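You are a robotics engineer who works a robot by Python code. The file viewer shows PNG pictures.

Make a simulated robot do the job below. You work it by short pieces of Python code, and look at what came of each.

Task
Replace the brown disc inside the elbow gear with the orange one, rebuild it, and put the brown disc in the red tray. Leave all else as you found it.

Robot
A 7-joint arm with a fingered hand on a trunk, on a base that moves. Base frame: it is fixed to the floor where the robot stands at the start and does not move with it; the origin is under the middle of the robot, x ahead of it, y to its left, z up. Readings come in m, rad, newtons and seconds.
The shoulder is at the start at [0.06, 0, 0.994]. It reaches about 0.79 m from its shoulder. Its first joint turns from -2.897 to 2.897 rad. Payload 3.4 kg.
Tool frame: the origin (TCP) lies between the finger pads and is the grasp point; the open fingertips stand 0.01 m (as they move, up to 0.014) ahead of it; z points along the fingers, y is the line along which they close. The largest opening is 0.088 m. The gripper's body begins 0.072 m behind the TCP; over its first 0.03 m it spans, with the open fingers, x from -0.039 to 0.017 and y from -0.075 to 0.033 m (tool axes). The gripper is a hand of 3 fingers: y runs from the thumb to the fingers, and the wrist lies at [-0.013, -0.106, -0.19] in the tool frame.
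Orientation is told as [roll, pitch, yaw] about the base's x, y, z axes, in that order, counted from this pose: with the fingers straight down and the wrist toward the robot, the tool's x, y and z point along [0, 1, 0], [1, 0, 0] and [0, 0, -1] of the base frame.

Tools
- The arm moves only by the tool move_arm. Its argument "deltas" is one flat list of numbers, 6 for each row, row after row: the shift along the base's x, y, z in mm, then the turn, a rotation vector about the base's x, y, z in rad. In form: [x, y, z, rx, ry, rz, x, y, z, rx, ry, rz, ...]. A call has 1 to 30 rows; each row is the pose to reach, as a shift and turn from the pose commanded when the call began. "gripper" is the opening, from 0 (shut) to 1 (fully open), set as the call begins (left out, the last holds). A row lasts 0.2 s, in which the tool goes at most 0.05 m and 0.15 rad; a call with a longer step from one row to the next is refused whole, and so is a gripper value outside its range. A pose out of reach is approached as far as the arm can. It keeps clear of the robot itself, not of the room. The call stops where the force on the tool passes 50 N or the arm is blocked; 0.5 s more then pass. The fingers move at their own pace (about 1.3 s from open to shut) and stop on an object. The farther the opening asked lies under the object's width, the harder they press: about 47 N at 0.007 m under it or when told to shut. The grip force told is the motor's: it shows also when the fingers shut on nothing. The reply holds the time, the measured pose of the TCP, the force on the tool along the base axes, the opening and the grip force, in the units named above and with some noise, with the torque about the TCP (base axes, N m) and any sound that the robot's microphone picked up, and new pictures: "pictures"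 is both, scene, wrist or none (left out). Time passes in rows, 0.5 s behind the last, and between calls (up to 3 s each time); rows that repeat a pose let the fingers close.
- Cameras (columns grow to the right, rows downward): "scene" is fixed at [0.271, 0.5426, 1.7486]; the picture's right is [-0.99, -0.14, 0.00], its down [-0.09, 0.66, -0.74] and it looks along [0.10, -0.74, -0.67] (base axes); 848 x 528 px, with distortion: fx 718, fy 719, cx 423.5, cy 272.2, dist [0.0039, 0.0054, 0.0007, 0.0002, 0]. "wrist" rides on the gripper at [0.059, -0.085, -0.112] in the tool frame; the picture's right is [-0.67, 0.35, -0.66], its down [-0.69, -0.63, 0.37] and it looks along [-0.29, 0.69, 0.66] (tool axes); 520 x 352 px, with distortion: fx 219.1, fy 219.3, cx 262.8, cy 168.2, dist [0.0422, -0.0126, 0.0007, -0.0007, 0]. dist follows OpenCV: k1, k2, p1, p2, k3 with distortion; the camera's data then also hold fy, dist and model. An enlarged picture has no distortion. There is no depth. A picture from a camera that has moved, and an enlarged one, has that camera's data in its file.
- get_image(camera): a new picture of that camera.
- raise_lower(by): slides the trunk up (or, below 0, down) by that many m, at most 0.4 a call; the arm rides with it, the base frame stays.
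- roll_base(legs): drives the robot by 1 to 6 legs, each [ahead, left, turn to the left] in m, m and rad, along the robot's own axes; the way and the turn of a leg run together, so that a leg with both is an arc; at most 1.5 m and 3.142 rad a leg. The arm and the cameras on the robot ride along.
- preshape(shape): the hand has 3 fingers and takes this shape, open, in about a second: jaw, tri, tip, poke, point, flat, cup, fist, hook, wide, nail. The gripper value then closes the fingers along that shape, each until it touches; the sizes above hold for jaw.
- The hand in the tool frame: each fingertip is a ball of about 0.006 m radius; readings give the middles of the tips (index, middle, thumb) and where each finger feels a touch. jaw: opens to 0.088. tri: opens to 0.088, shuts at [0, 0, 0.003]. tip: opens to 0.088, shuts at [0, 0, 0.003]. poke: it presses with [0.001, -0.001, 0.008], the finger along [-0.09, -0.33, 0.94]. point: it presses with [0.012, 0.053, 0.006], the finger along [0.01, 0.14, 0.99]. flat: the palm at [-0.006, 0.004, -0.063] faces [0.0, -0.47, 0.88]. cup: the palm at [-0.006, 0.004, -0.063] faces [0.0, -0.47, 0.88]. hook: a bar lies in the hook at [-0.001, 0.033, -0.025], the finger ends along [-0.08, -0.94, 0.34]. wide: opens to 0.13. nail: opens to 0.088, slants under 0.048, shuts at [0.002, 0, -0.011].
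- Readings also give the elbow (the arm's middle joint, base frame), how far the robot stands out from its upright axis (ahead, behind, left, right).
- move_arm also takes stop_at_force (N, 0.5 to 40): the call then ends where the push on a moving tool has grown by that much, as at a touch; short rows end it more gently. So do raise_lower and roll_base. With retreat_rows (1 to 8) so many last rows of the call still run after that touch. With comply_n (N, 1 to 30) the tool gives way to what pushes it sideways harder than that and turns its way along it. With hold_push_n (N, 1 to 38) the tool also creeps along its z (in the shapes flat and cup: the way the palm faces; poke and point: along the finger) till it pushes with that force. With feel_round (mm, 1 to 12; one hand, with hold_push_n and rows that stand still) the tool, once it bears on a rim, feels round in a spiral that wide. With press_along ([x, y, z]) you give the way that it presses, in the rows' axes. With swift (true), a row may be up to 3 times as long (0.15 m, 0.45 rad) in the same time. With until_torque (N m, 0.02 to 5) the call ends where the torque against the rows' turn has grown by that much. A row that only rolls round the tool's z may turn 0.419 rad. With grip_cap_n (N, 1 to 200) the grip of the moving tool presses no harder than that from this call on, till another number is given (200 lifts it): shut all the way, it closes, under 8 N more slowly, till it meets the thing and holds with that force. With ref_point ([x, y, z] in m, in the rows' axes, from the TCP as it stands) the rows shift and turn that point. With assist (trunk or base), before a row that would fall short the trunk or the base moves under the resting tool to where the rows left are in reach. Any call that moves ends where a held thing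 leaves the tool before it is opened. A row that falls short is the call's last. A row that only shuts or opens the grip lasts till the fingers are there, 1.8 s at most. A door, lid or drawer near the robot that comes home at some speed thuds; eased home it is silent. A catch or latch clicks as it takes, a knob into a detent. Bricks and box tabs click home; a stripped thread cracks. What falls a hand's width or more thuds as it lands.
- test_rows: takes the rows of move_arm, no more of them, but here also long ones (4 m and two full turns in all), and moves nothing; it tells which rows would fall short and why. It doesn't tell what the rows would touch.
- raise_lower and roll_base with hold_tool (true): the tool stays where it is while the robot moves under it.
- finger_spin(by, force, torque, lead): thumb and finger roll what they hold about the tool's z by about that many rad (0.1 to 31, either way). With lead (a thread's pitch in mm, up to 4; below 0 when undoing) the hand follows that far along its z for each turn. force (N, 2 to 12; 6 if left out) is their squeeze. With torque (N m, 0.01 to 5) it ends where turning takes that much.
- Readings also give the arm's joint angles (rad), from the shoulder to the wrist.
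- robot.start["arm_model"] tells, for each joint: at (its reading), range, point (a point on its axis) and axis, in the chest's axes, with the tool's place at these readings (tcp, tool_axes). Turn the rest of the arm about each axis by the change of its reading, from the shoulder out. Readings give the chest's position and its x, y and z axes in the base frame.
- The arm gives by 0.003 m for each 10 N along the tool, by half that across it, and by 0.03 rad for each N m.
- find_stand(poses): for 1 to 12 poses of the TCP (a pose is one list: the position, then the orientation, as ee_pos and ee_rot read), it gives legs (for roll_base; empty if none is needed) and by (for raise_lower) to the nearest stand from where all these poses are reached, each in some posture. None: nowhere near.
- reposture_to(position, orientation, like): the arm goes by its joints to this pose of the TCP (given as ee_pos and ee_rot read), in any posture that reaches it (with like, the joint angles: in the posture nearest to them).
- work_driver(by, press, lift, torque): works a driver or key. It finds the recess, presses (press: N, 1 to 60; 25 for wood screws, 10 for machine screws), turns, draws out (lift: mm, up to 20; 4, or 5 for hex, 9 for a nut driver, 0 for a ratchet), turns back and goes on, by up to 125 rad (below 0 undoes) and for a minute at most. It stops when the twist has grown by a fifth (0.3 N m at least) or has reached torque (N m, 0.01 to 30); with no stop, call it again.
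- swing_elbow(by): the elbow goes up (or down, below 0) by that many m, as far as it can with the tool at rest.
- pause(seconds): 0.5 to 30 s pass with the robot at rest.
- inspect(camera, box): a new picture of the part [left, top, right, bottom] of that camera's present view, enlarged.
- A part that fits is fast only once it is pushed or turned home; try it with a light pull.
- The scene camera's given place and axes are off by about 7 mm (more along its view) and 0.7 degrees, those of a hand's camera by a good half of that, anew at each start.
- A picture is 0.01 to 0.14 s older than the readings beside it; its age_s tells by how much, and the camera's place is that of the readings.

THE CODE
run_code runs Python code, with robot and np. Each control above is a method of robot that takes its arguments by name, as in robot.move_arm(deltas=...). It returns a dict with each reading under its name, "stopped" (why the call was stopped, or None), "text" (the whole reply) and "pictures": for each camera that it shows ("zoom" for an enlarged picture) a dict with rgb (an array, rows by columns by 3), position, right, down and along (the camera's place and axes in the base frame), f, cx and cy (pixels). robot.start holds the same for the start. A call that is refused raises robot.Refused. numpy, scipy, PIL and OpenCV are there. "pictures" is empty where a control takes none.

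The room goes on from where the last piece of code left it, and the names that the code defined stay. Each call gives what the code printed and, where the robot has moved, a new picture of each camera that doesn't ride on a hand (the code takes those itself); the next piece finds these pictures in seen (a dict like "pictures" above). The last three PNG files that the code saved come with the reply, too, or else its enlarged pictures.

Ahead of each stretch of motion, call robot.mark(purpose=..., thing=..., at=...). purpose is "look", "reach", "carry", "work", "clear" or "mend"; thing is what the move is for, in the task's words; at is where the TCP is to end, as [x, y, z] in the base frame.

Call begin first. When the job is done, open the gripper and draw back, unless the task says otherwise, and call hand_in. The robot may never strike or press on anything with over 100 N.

Request:
begin()

```text
The code runs in /workdir/runs/start0.
time: 0.0
ee_pos: [0.0714, -0.2564, 1.037]
ee_rot: [0.001, -0.002, 0.0]
force: [-0.4, -0.4, -0.3]
torque: [0.02, 0.0, -0.03]
grip_width: 0.0875
finger_force: 0.0
shape: jaw
fingertips: [[0.0049, 0.0486, 0.0027], [-0.0087, 0.0497, 0.0031], [-0.0003, -0.0495, 0.0012]]
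joint angles: [0.798, -0.424, -0.878, 2.005, 0.325, 1.459, -1.667]
elbow: [-0.0184, 0.0432, 1.2414]
trunk travel left (down, up): [-0.467, 0.123]
robot x, y, heading: [-0.0006, 0.0036, -0.003]
stands out: [0.245, 0.245, 0.237, 0.306]
chest position: [-0.0004, 0.0005, 0.9935]
chest axes: [[1.0, 0.0, 0.0011], [0.0, 1.0, -0.0003], [-0.0011, 0.0003, 1.0]]
at 0 s; pictures: scene
```

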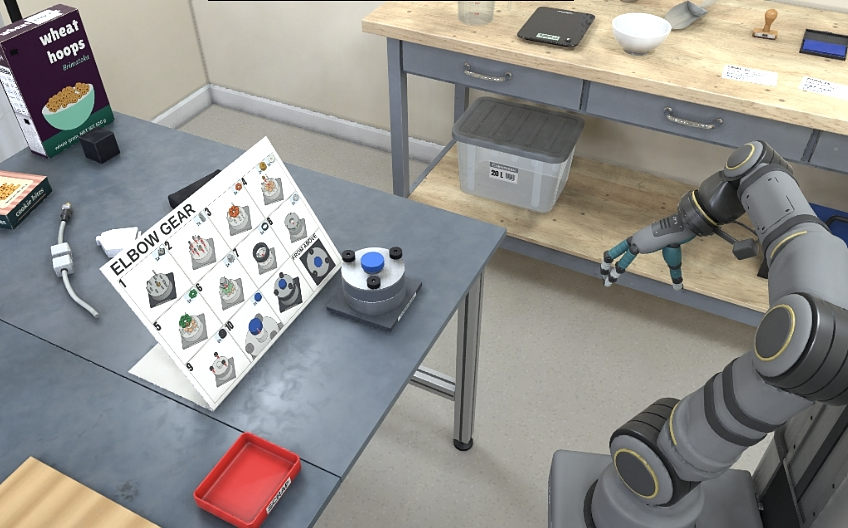

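```python
from PIL import Image
import os, json
print(os.getcwd())
print({k:(v if k not in('pictures','text') else '...') for k,v in robot.start.items()})
def save(p,name):
    Image.fromarray(p['rgb']).save(name)
r=robot.inspect(camera='scene',box=[95,130,345,420]); save(r['pictures']['zoom'],'guide.png'); print(r['pictures']['zoom']['rgb'].shape)
r=robot.inspect(camera='scene',box=[315,230,435,340]); save(r['pictures']['zoom'],'gear.png')
r=robot.get_image(camera='wrist'); save(r['pictures']['wrist'],'w.png')
print({k:v for k,v in r['pictures']['wrist'].items() if k!='rgb'})
```

```text
/workdir/runs/start0
{'stopped': None, 'text': '...', 'time': 0.0, 'ee_pos': [0.0714, -0.2564, 1.037], 'ee_rot': [0.001, -0.002, 0.0], 'force': [-0.4, -0.4, -0.3], 'torque': [0.02, 0.0, -0.03], 'grip_width': 0.0875, 'finger_force': 0.0, 'shape': 'jaw', 'fingertips': [[0.0049, 0.0486, 0.0027], [-0.0087, 0.0497, 0.0031], [-0.0003, -0.0495, 0.0012]], 'joint angles': [0.798, -0.424, -0.878, 2.005, 0.325, 1.459, -1.667], 'elbow': [-0.0184, 0.0432, 1.2414], 'trunk travel left (down, up)': [-0.467, 0.123], 'robot x, y, heading': [-0.0006, 0.0036, -0.003], 'stands out': [0.245, 0.245, 0.237, 0.306], 'chest position': [-0.0004, 0.0005, 0.9935], 'chest axes': [[1.0, 0.0, 0.0011], [0.0, 1.0, -0.0003], [-0.0011, 0.0003, 1.0]], 'pictures': '...', 'arm_model': {'at': [0.79727, -0.42324, -0.87703, 2.00591, 0.32533, 1.4591, -1.66627], 'range': [[-2.86234, 2.86234], [-1.46608, 2.05949], [-2.56563, 2.56563], [0.03491, 2.56563], [-2.86234, 2.86234], [-2.00713, 2.00713], [-3.00197, 3.00197]], 'point': [[0.061, -0.0002, -0.1532], [0.0611, -0.0003, 0.0003], [0.0388, 0.0227, 0.0715], [-0.0182, 0.0435, 0.2468], [-0.03, -0.0595, 0.2644], [-0.0318, -0.2684, 0.2334], [0.0102, -0.2684, 0.1775]], 'axis': [[-0.0011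, 0.0003, -1.0], [0.7155, 0.6986, -0.0006], [-0.2859, 0.2936, 0.9122], [0.9476, -0.0549, 0.3147], [-0.0087, -0.9892, -0.1464], [0.7958, -0.0955, 0.598], [0.6008, 0.0003, -0.7994]], 'slides': [False, False, False, False, False, False, False], 'tcp': [0.0738, -0.2557, 0.0435], 'tool_axes': [[-0.0001, 1.0, 0.0003], [1.0, 0.0001, -0.0013], [-0.0013, 0.0003, -1.0]]}}
(527, 848, 3)
{'position': array([-0.0144, -0.1945,  1.1488]), 'right': array([ 0.3494, -0.6701,  0.6549]), 'down': array([-0.6292, -0.6857, -0.3659]), 'along': array([ 0.6943, -0.2842, -0.6612]), 'f': 219.1, 'cx': 262.8, 'cy': 168.2, 'fy': 219.3, 'dist': array([ 0.0422, -0.0126,  0.0007, -0.0007,  0.    ]), 'model': 'radial', 'age_s': 0.017}
at 0 s; pictures: guide.png, gear.png, w.png
```

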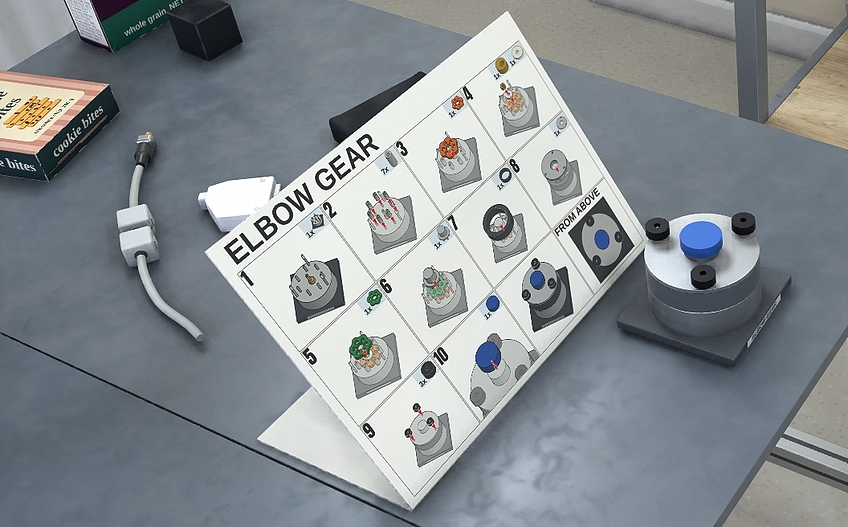

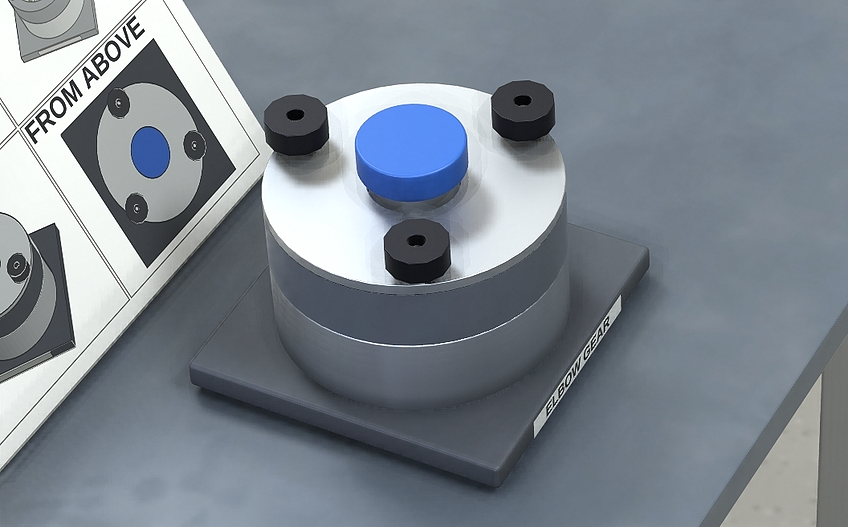

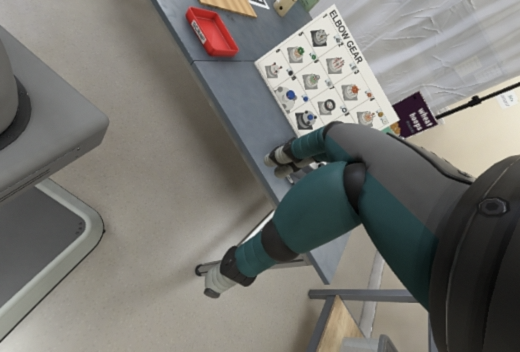

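```python
import cv2
def zoom(box,name,cam='scene'):
    r=robot.inspect(camera=cam,box=box); p=r['pictures']['zoom']; save(p,name); return p
z1=zoom([125,215,265,315],'g1.png')
z2=zoom([195,140,335,250],'g2.png')
z3=zoom([160,290,300,400],'g3.png')
print({k:v for k,v in z1.items() if k!='rgb'})
```

```text
{'position': array([0.271 , 0.5426, 1.7486]), 'right': array([-0.9903, -0.1387,  0.    ]), 'down': array([-0.0926,  0.6612, -0.7445]), 'along': array([ 0.1033, -0.7373, -0.6676]), 'f': 3788.1, 'cx': 1628.9, 'cy': 301.5, 'age_s': 0.079}
at 0 s; pictures: g1.png, g2.png, g3.png
```

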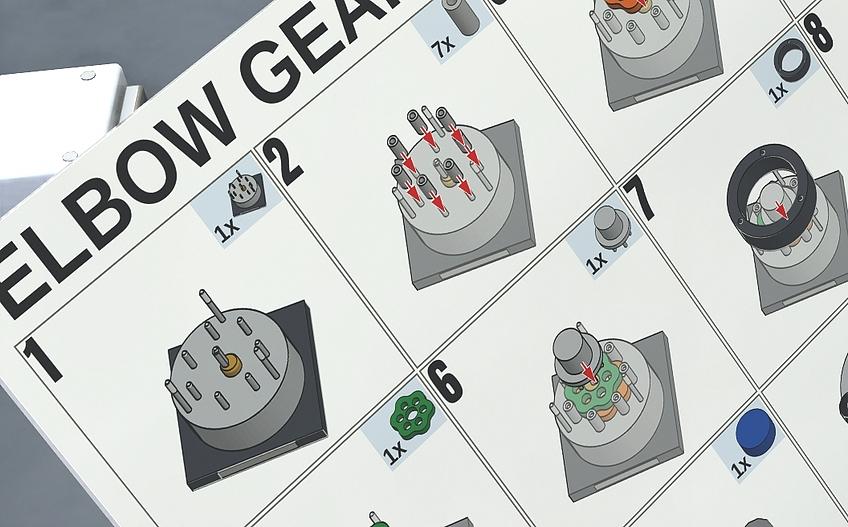

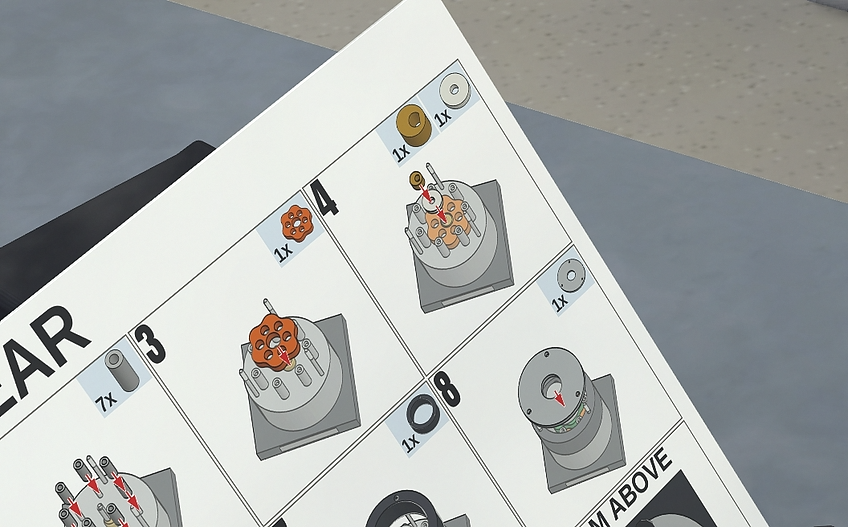

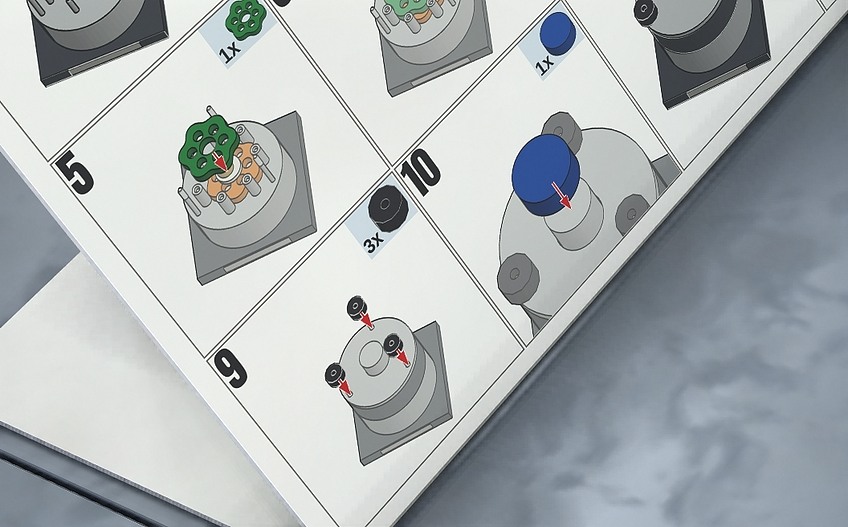

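```python
z1=zoom([170,0,350,120],'g1.png','wrist')
z2=zoom([0,380,330,528],'g2.png')
z3=zoom([430,0,848,260],'g3.png')
```

```text
at 0 s; pictures: g1.png, g2.png, g3.png
```

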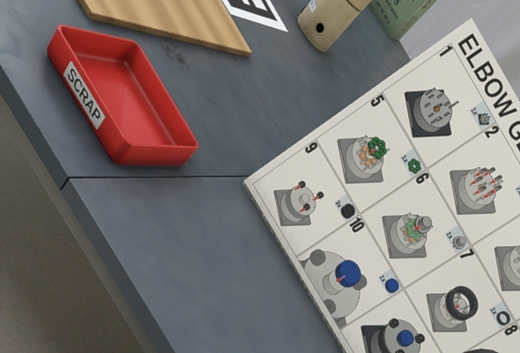

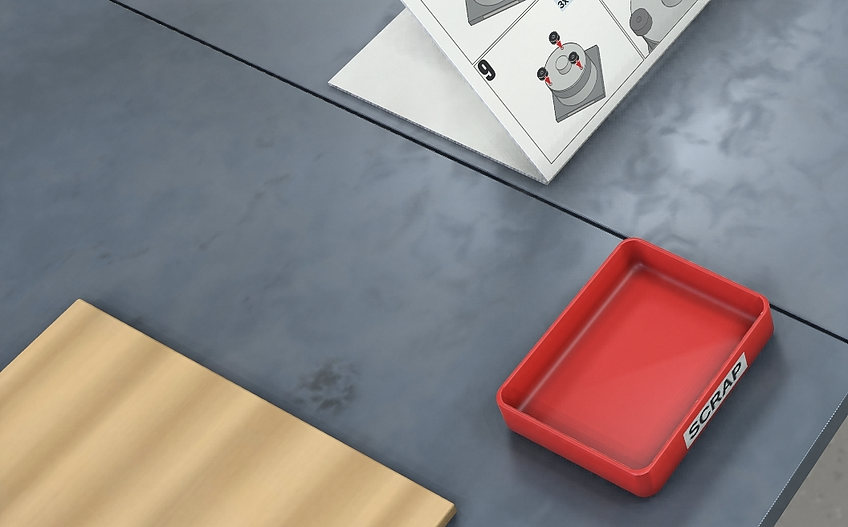

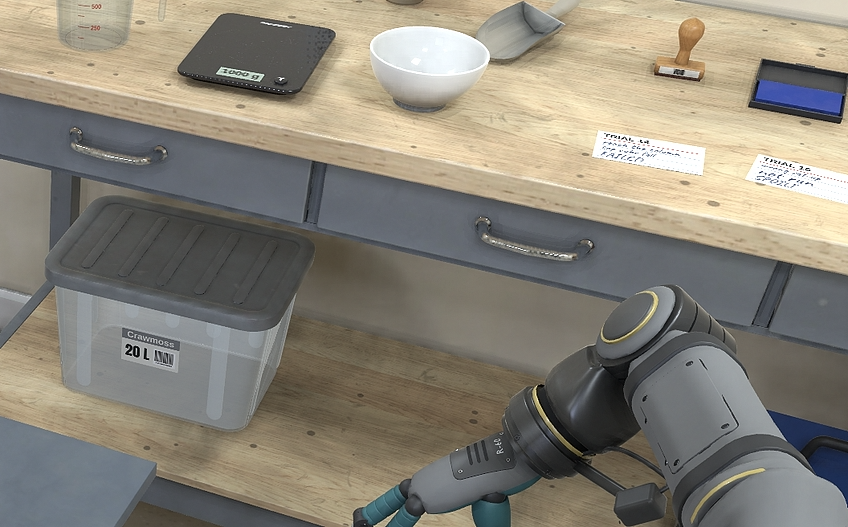

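```python
z1=zoom([220,100,380,290],'g1.png','wrist')
z2=zoom([0,100,300,330],'g2.png')
z3=zoom([280,160,520,400],'g3.png')
```

```text
at 0 s; pictures: g1.png, g2.png, g3.png
```

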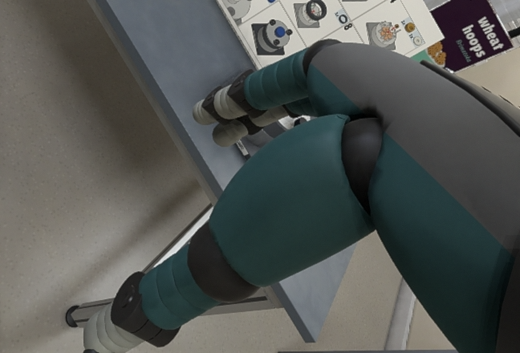

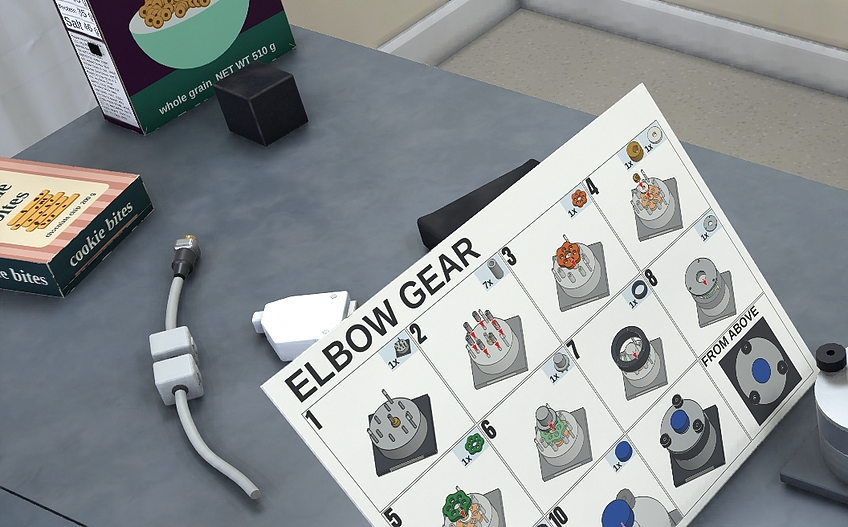

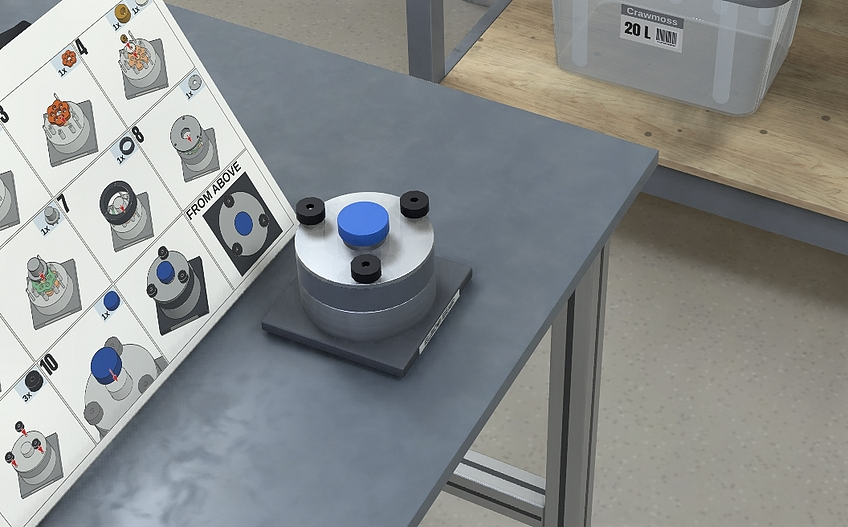

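```python
z1=zoom([140,0,260,70],'g1.png','wrist')
S=robot.get_image(camera='scene')['pictures']['scene']
W=robot.get_image(camera='wrist')['pictures']['wrist']
def ray(p,u,v):
    f=p['f']; fy=p.get('fy',f)
    if 'dist' in p and p['dist'] is not None:
        K=np.array([[f,0,p['cx']],[0,fy,p['cy']],[0,0,1.]])
        x,y=cv2.undistortPoints(np.array([[[u,v]]],float),K,np.array(p['dist'],float))[0,0]
    else:
        x=(u-p['cx'])/f; y=(v-p['cy'])/fy
    d=x*np.array(p['right'])+y*np.array(p['down'])+np.array(p['along'])
    return np.array(p['position'],float), d/np.linalg.norm(d)
def onz(p,u,v,z):
    o,d=ray(p,u,v); return o+d*(z-o[2])/d[2]
def proj(p,X):
    X=np.atleast_2d(np.array(X,float))-np.array(p['position'])
    c=np.stack([X@np.array(p['right']),X@np.array(p['down']),X@np.array(p['along'])],1)
    f=p['f']; fy=p.get('fy',f)
    K=np.array([[f,0,p['cx']],[0,fy,p['cy']],[0,0,1.]])
    d=np.array(p['dist'],float) if 'dist' in p else np.zeros(5)
    return cv2.projectPoints(c,np.zeros(3),np.zeros(3),K,d)[0][:,0]
def tri(rays):
    A=np.zeros((3,3)); b=np.zeros(3)
    for o,d in rays:
        M=np.eye(3)-np.outer(d,d); A+=M; b+=M@o
    X=np.linalg.solve(A,b)
    return X,[float(np.linalg.norm(np.cross(X-o,d))) for o,d in rays]
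np.set_printoptions(precision=4,suppress=True,linewidth=150)
Image.fromarray(W['rgb']).resize((1560,1056),Image.LANCZOS).save('w.png')
print('table corner',tri([ray(S,506,229),ray(W,331,284)]))
print('seam',tri([ray(S,341,477),ray(W,193,61)]))
print('guide bl',tri([ray(S,212,410),ray(W,254,62)]))
print('guide tl',tri([ray(S,100,268),ray(W,333,6)]))
```

```text
table corner (array([ 0.2634, -0.6939,  0.7713]), [0.004772994318245404, 0.004772994318245283])
seam (array([ 0.4828, -0.052 ,  0.7645]), [0.0021982889410066863, 0.0021982889410066446])
guide bl (array([ 0.725 , -0.1433,  0.7673]), [0.00398240672886981, 0.00398240672886997])
guide tl (array([ 0.8714, -0.1961,  1.0196]), [0.005286541176369042, 0.005286541176369203])
at 0 s; pictures: g1.png, w.png
```

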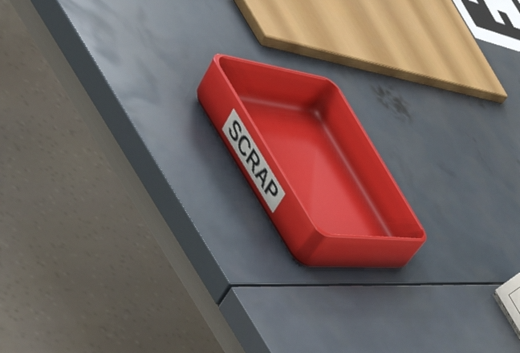

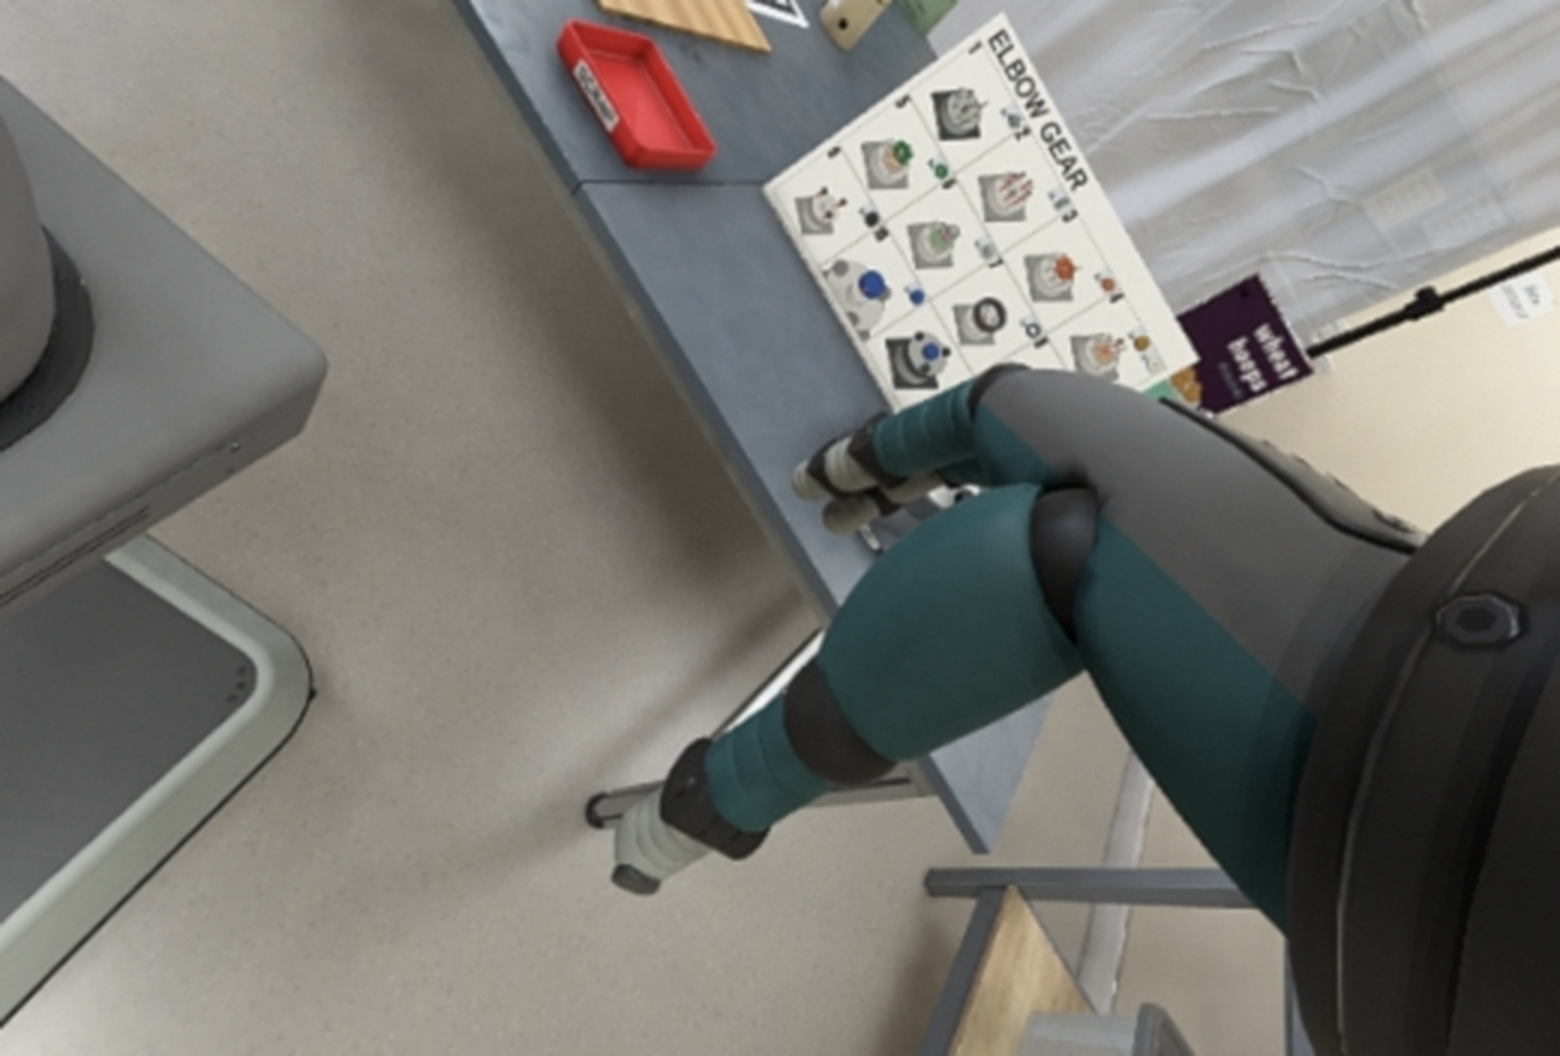

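```python
ZT=0.767
G0=zoom([320,232,430,340],'gear.png')
print({k:v for k,v in G0.items() if k!='rgb'})
for n,(u,v) in dict(tray1=(246,432),tray2=(301,460),tray3=(250,527),tray4=(193,493)).items(): print(n,onz(S,u,v,ZT+0.03))
for n,(u,v) in dict(pl1=(327,308),pl2=(391,327),pl3=(422,281)).items(): print(n,onz(S,u,v,ZT+0.008))
for n,(u,v) in dict(gbl=(212,410),gbr=(343,263),corner=(506,229),seam=(341,477),board=(31,457)).items(): print(n,onz(S,u,v,ZT))
```

```text
{'position': array([0.271 , 0.5426, 1.7486]), 'right': array([-0.9903, -0.1387,  0.    ]), 'down': array([-0.0926,  0.6612, -0.7445]), 'along': array([ 0.1033, -0.7373, -0.6676]), 'f': 3505.9, 'cx': 660.8, 'cy': 196.2, 'age_s': 0.079}
tray1 [ 0.6451 -0.0929  0.797 ]
tray2 [ 0.5448 -0.0549  0.797 ]
tray3 [0.5874 0.0623 0.797 ]
tray4 [0.6879 0.022  0.797 ]
pl1 [ 0.5912 -0.4049  0.775 ]
pl2 [ 0.4606 -0.3723  0.775 ]
pl3 [ 0.421  -0.5061  0.775 ]
gbl [ 0.7279 -0.1479  0.767 ]
gbr [ 0.5925 -0.5466  0.767 ]
corner [ 0.2633 -0.7071  0.767 ]
seam [ 0.4838 -0.0526  0.767 ]
board [ 0.9798 -0.0203  0.767 ]
at 0 s; pictures: gear.png
```

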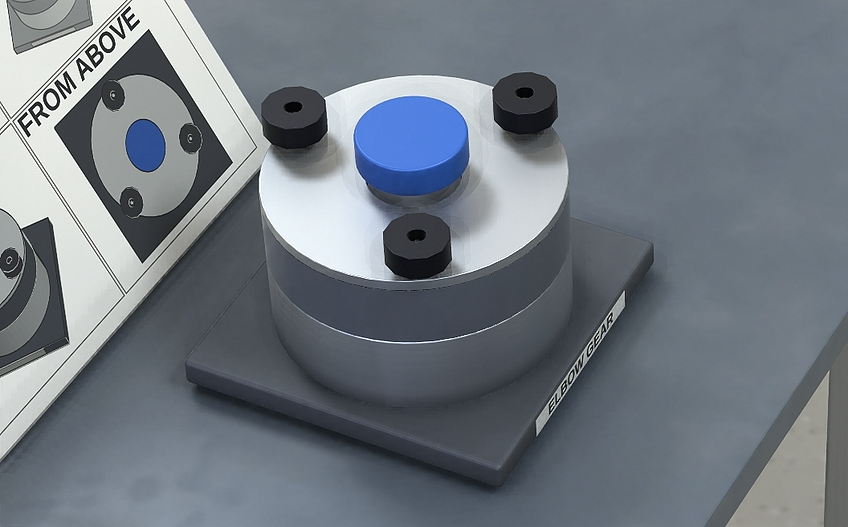

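```python
def ortho(p,x0,x1,y0,y1,z,res):
    xs=np.arange(x1,x0,-res); ys=np.arange(y1,y0,-res)
    X,Y=np.meshgrid(xs,ys,indexing='ij')
    P=np.stack([X.ravel(),Y.ravel(),np.full(X.size,z)],1)
    D=P-np.array(p['position']); dep=D@np.array(p['along'])
    x=D@np.array(p['right'])/dep; y=D@np.array(p['down'])/dep
    r2=x*x+y*y
    if 'dist' in p:
        k1,k2,p1,p2,k3=p['dist']; s=1+k1*r2+k2*r2*r2
        x,y=x*s+2*p1*x*y+p2*(r2+2*x*x), y*s+p1*(r2+2*y*y)+2*p2*x*y
    u=x*p['f']+p['cx']; v=y*p.get('fy',p['f'])+p['cy']
    bad=(dep<=0)|(r2>2.6); u[bad]=-10; v[bad]=-10
    return cv2.remap(p['rgb'],u.reshape(X.shape).astype(np.float32),v.reshape(X.shape).astype(np.float32),cv2.INTER_CUBIC)
a=ortho(S,0.1,1.6,-1.1,0.7,ZT,0.0025); b=ortho(W,0.1,1.6,-1.1,0.7,ZT,0.0025)
Image.fromarray(np.hstack([a,b])).save('o.png')
z=zoom([150,150,250,220],'g1.png')
z=zoom([640,0,848,130],'g2.png')
```

```text
at 0 s; pictures: o.png, g1.png, g2.png
```

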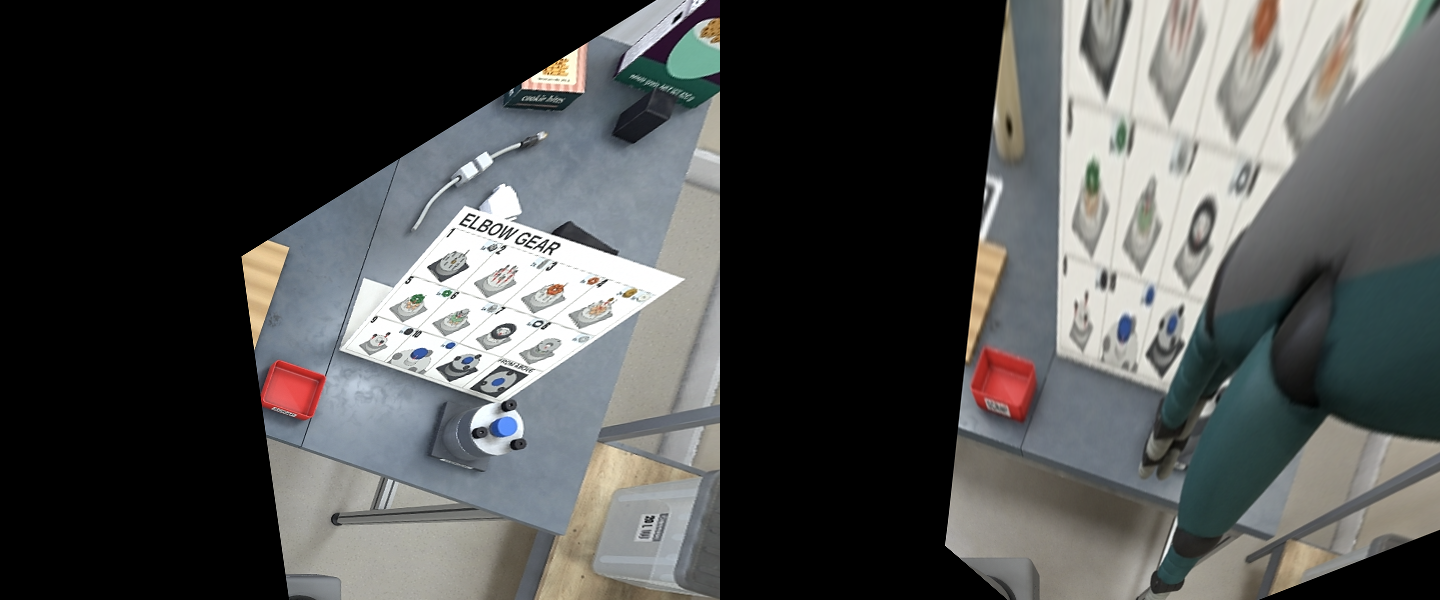

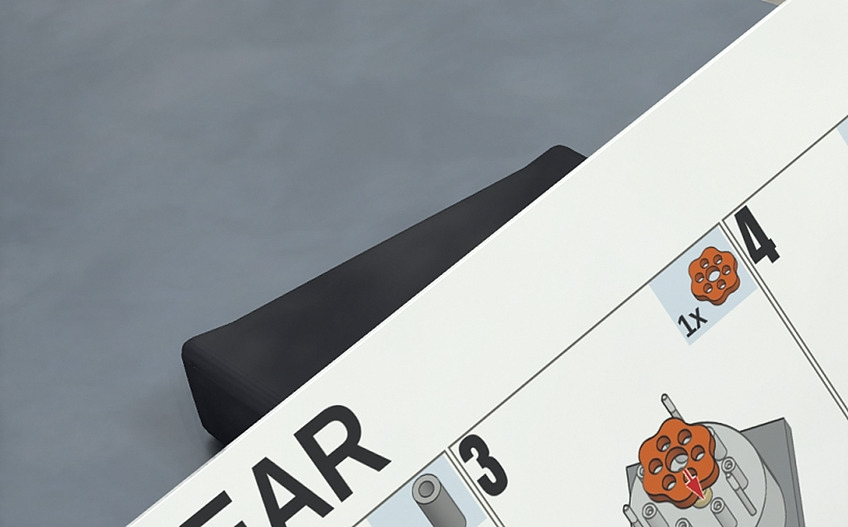

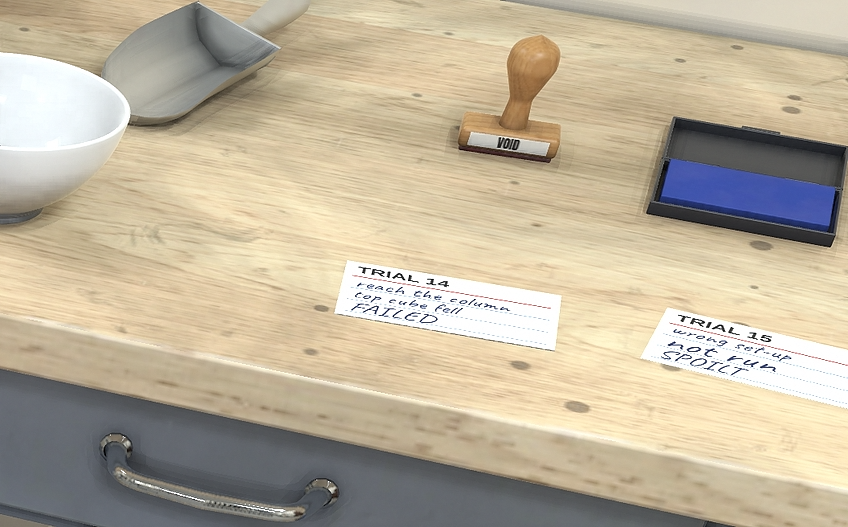

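```python
from scipy.spatial.transform import Rotation as Rot
R0=np.array([[0,1,0],[1,0,0],[0,0,-1.]]).T
def Rm(rpy): return Rot.from_euler('xyz',rpy)
class St: pass
st=St(); st.r=robot.start; st.p=np.array(robot.start['ee_pos']); st.R=Rm(robot.start['ee_rot'])
def sync(r):
    st.r=r; st.p=np.array(r['ee_pos']); st.R=Rm(r['ee_rot'])
def show(r):
    print('t',r['time'],'pos',r['ee_pos'],'rot',r['ee_rot'],'F',r['force'],'T',r['torque'],'w',r['grip_width'],'ff',r['finger_force'],'stop',r['stopped'])
    for l in r['text'].split('\n'):
        if not any(l.startswith(k) for k in ('time','ee_pos','ee_rot','force:','torque','grip_width','finger_force','shape','fingertips','joint angles','elbow','trunk travel','robot x','stands out','chest','at ')): print('   >',l)
def rows_for(way,step=0.04,astep=0.12,p0=None,R0_=None):
    p0=st.p if p0 is None else p0; Rs=st.R if R0_ is None else R0_
    rows=[]; p=p0; R=Rs
    for w in way:
        q=np.array(w[0],float); Q=R if w[1] is None else (Rm([0,0,w[1]]) if np.isscalar(w[1]) else (w[1] if isinstance(w[1],Rot) else Rm(w[1])))
        s=w[2] if len(w)>2 else step
        rv=(Q*R.inv()).as_rotvec()
        n=max(1,int(np.ceil(max(np.linalg.norm(q-p)/s,np.linalg.norm(rv)/astep)-1e-6)))
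        for i in range(1,n+1):
            pi=p+(q-p)*i/n; Ri=Rot.from_rotvec(rv*i/n)*R
            rows.append(list((pi-p0)*1000)+list((Ri*Rs.inv()).as_rotvec()))
        p=q; R=Q
    return rows,p,R
def go(way,step=0.04,astep=0.12,hold=0,quiet=False,**kw):
    rows,p,R=rows_for(way,step,astep)
    rows+= [rows[-1]]*hold
    assert len(rows)<=30,len(rows)
    r=robot.move_arm(deltas=[float(x) for row in rows for x in row],**kw)
    if r['stopped'] or 'hold_push_n' in kw or 'comply_n' in kw: sync(r)
    else:
        st.r=r; st.p=p; st.R=R
        if np.linalg.norm(np.array(r['ee_pos'])-p)>0.004: print('!! off',np.array(r['ee_pos'])-p)
    if not quiet: show(r)
    return r
def test(way,**kw):
    rows,p,R=rows_for(way,step=0.3,astep=0.6)
    print(robot.test_rows(deltas=[float(x) for row in rows for x in row])['text'])
def big(p,name,s=2):
    Image.fromarray(p['rgb']).resize((int(p['rgb'].shape[1]*s),int(p['rgb'].shape[0]*s)),Image.LANCZOS).save(name)
test([([0.25,-0.22,1.12],0.8)])
robot.mark(purpose='look',thing='orange disc',at=[0.25,-0.22,1.12])
r=go([([0.25,-0.22,1.12],0.8)],pictures='wrist')
W1=r['pictures']['wrist']; big(W1,'w.png',2.5)
print(r['text'])
```

```text
every row is in reach
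fingertips at the last pose, as now bent (base frame): [[0.282, -0.18, 1.118], [0.293, -0.189, 1.118], [0.216, -0.255, 1.12]]
t 2.0 pos [0.2509, -0.2169, 1.1205] rot [-0.001, 0.0, 0.803] F [0.4, 0.2, -0.4] T [-0.03, 0.0, 0.0] w 0.0876 ff 0.0 stop None
   > joints allow a turn about the tool's z of: [3.84, -0.175]
time: 2.0
ee_pos: [0.2509, -0.2169, 1.1205]
ee_rot: [-0.001, 0.0, 0.803]
force: [0.4, 0.2, -0.4]
torque: [-0.03, 0.0, 0.0]
grip_width: 0.0876
finger_force: 0.0
shape: jaw
fingertips: [[0.0049, 0.0486, 0.0027], [-0.0087, 0.0497, 0.0031], [-0.0003, -0.0495, 0.0012]]
joint angles: [0.405, -0.068, -0.723, 1.555, 0.578, 1.84, -1.824]
elbow: [0.0576, -0.0227, 1.2533]
joints allow a turn about the tool's z of: [3.84, -0.175]
trunk travel left (down, up): [-0.467, 0.123]
robot x, y, heading: [-0.0006, 0.0036, -0.003]
stands out: [0.308, 0.245, 0.237, 0.36]
chest position: [-0.0001, 0.0004, 0.9935]
chest axes: [[1.0, 0.0, 0.0008], [0.0, 1.0, -0.0001], [-0.0008, 0.0001, 1.0]]
at 2 s; pictures: scene, w.png
```

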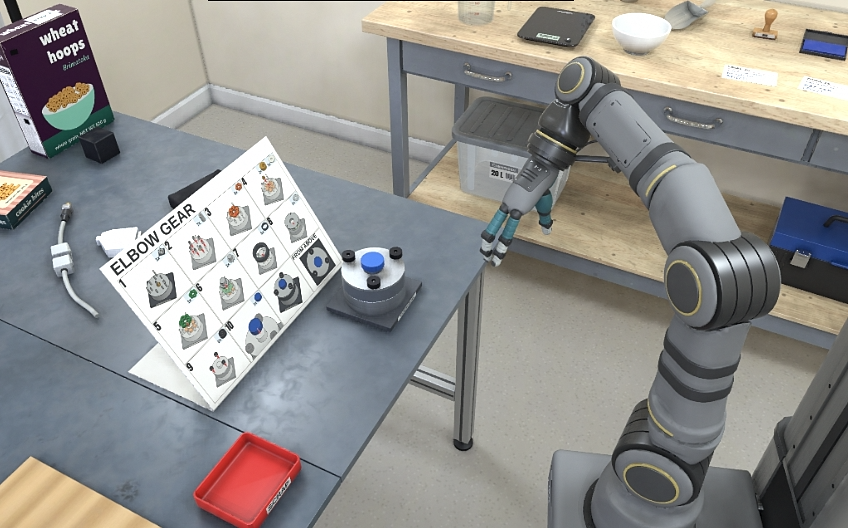

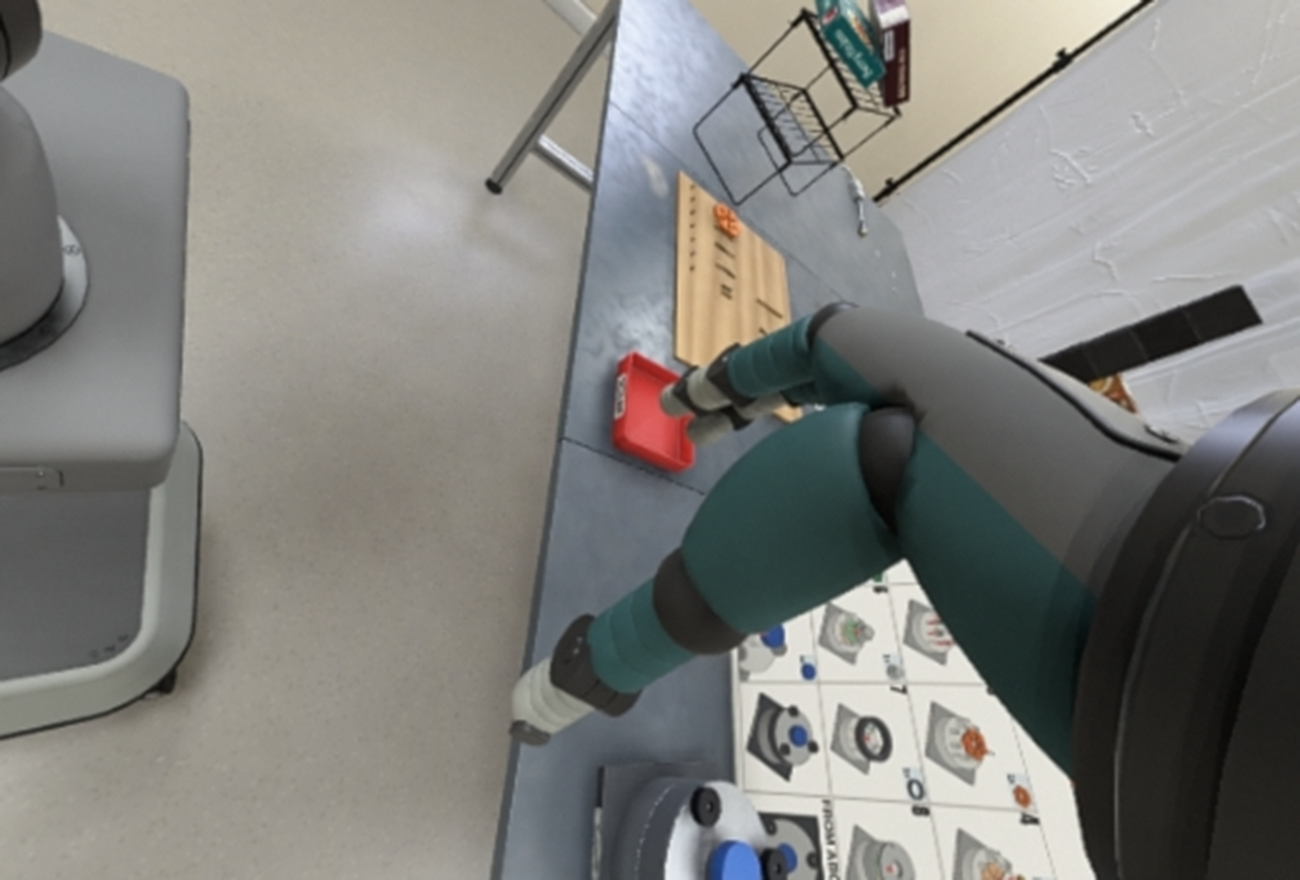

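```python
zb=zoom([235,55,355,175],'g1.png','wrist')
zc=zoom([262,65,322,125],'g2.png','wrist')
a=ortho(W1,0.4,1.3,-0.2,0.8,ZT+0.012,0.001); Image.fromarray(a).save('o.png')
print(onz(W1,290.5,88,ZT+0.02))
```

```text
[0.9103 0.3767 0.787 ]
at 2 s; pictures: g1.png, g2.png, o.png
```

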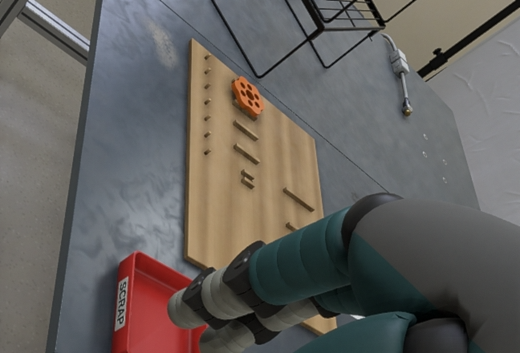

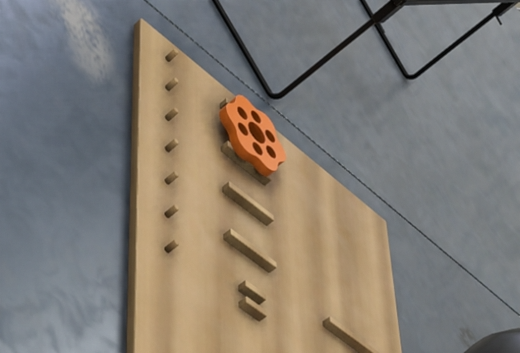

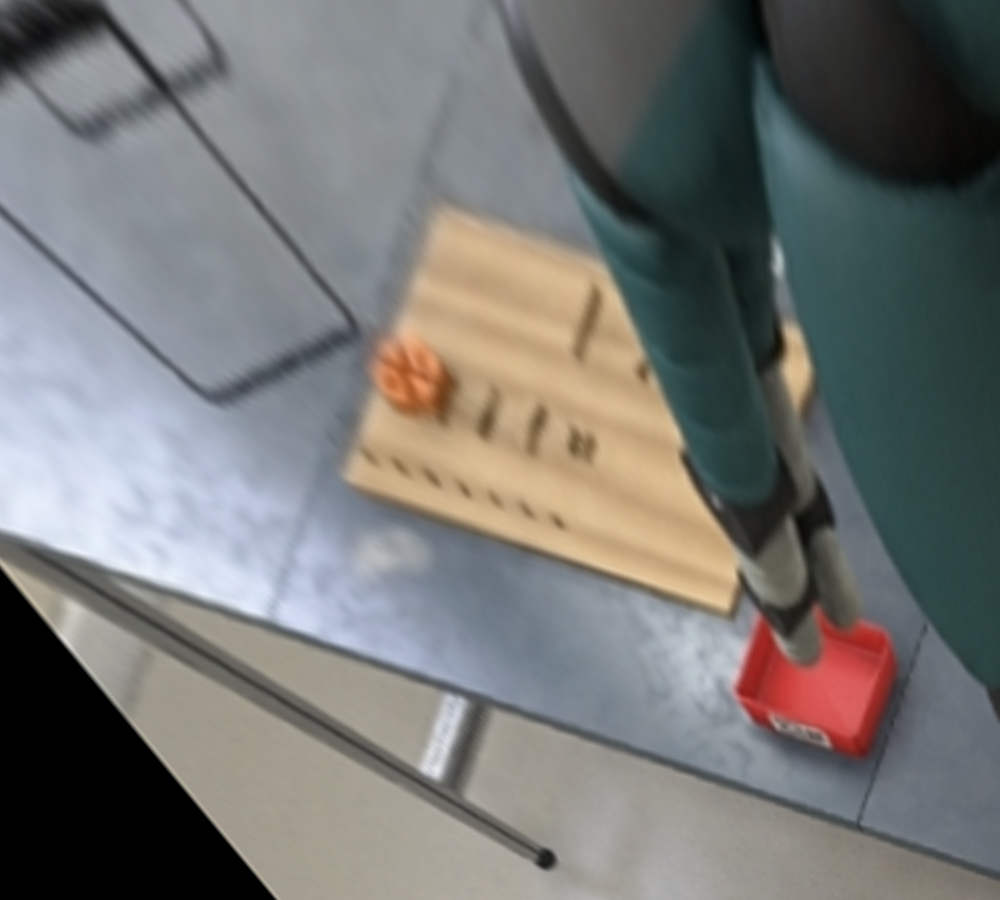

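```python
r=robot.get_image(camera='wrist'); print(r.keys()); print(r['text'])
for i in range(5):
    r=robot.get_image(camera='wrist'); print(r.get('ee_pos'),r.get('ee_rot'),r['pictures']['wrist']['position'],r['pictures']['wrist']['along'])
H0=np.arctan2(-0.2205,0.6545); print(H0)
C0=np.array([0.263,-0.703]); E1=np.array([np.cos(H0),np.sin(H0)]); E2=np.array([-np.sin(H0),np.cos(H0)])
def T(a,b,z): return np.r_[C0+a*E1+b*E2,z]
def Ti(p): d=np.array(p[:2])-C0; return np.array([d@E1,d@E2,p[2]])
print('box corner',tri([ray(S,553,452),ray(W,108,120)]))
print(Ti([0.506,-0.4555,0]),Ti([0.616,-0.016,0]),Ti([0.90,0.37,0]))
# reach from stand, emulated in the present frame
def emu(a,b,z,yaw,sa=-0.29,sb=0.41): return ([a-sa,b-sb,z],yaw)
for y in (-1.2,-0.6,0,0.6,1.0):
    print(y); test([emu(0.151,0.309,0.95,y),emu(0.151,0.309,0.81,y)])
```

```text
dict_keys(['stopped', 'text', 'taken', 'pictures'])
taken
None None [ 0.1502 -0.2373  1.2331] [ 0.6878  0.3013 -0.6605]
None None [ 0.1502 -0.2373  1.2331] [ 0.6878  0.3013 -0.6605]
None None [ 0.1502 -0.2373  1.2331] [ 0.6878  0.3013 -0.6605]
None None [ 0.1502 -0.2373  1.2331] [ 0.6878  0.3013 -0.6605]
None None [ 0.1502 -0.2373  1.2331] [ 0.6878  0.3013 -0.6605]
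-0.32495567162657435
box corner (array([ 0.1649, -0.0956,  0.835 ]), [0.0011897592017787951, 0.0011897592017788348])
[0.1513 0.3121 0.    ] [0.1152 0.7637 0.    ] [0.2611 1.2202 0.    ]
-1.2
every row is in reach
fingertips at the last pose, as now bent (base frame): [[0.465, -0.144, 0.808], [0.452, -0.15, 0.808], [0.424, -0.053, 0.81]]
-0.6
every row is in reach
fingertips at the last pose, as now bent (base frame): [[0.486, -0.124, 0.808], [0.478, -0.136, 0.808], [0.401, -0.072, 0.81]]
0
every row is in reach
fingertips at the last pose, as now bent (base frame): [[0.491, -0.095, 0.808], [0.492, -0.109, 0.808], [0.392, -0.1, 0.81]]
0.6
every row is in reach
fingertips at the last pose, as now bent (base frame): [[0.48, -0.068, 0.808], [0.489, -0.079, 0.808], [0.401, -0.128, 0.81]]
1.0
every row is in reach
fingertips at the last pose, as now bent (base frame): [[0.464, -0.056, 0.808], [0.477, -0.063, 0.808], [0.415, -0.142, 0.81]]
at 2 s; pictures: scene
```

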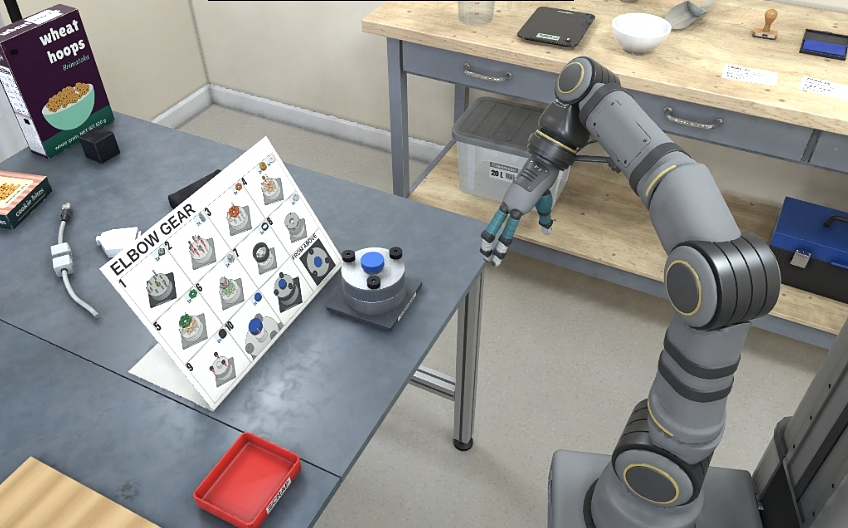

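```python
PICS={}
def zoomat(cam,X,half,name=None,key=None):
    p=robot.get_image(camera=cam)['pictures'][cam]
    u,v=proj(p,X)[0]; h,w=p['rgb'].shape[:2]
    hw=half; hh=half*h/w
    u=min(max(u,hw),w-hw); v=min(max(v,hh),h-hh)
    z=robot.inspect(camera=cam,box=[int(round(u-hw)),int(round(v-hh)),int(round(u+hw)),int(round(v+hh))])['pictures']['zoom']
    if name: save(z,name)
    if key: PICS[key]=(z,dict(st.r))
    return z
zoomat('scene',st.r['ee_pos'],70,key='s_hand1')
zoomat('wrist',[0.506,-0.4555,0.83],70,key='w_gear1')
def leg_to(x,y,h):
    x0,y0,h0=st.r['robot x, y, heading']
    d=np.array([x-x0,y-y0]); c,s=np.cos(h0),np.sin(h0); d=np.array([c*d[0]+s*d[1],-s*d[0]+c*d[1]]); th=h-h0
    if abs(th)>1e-4:
        V=np.array([[np.sin(th),-(1-np.cos(th))],[1-np.cos(th),np.sin(th)]])/th; d=np.linalg.solve(V,d)
    return [float(d[0]),float(d[1]),float(th)]
STAND=T(-0.29,0.41,0)[:2]; print(STAND,leg_to(*STAND,H0))
robot.mark(purpose='reach',thing='blue cap of the elbow gear',at=[0.506,-0.4555,0.865])
r=robot.roll_base(legs=[leg_to(*STAND,H0)]); sync(r); print(r['text'])
W2=robot.get_image(camera='wrist')['pictures']['wrist']; big(W2,'w.png',2); PICS['W2']=(W2,dict(st.r))
zoomat('scene',st.r['ee_pos'],70,'g1.png',key='s_hand2')
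```

```text
[ 0.1191 -0.2219] [0.1555487539296712, -0.203788058070968, -0.32195567162657435]
time: 3.9
ee_pos: [0.2826, -0.5112, 1.1201]
ee_rot: [-0.004, -0.001, 0.472]
force: [-0.2, 0.9, 0.3]
torque: [-0.04, 0.0, -0.01]
grip_width: 0.0876
finger_force: 0.1
shape: jaw
fingertips: [[0.0049, 0.0486, 0.0027], [-0.0087, 0.0497, 0.0031], [-0.0003, -0.0495, 0.0012]]
joint angles: [0.407, -0.068, -0.723, 1.555, 0.579, 1.84, -1.826]
elbow: [0.162, -0.2697, 1.2594]
trunk travel left (down, up): [-0.467, 0.123]
robot x, y, heading: [0.1192, -0.2246, -0.329]
stands out: [0.308, 0.271, 0.281, 0.36]
chest position: [0.115, -0.2241, 0.995]
chest axes: [[0.9458, -0.3247, 0.0011], [0.3247, 0.9458, -0.0006], [-0.0009, 0.0009, 1.0]]
at 4 s; pictures: scene, w.png, g1.png
```

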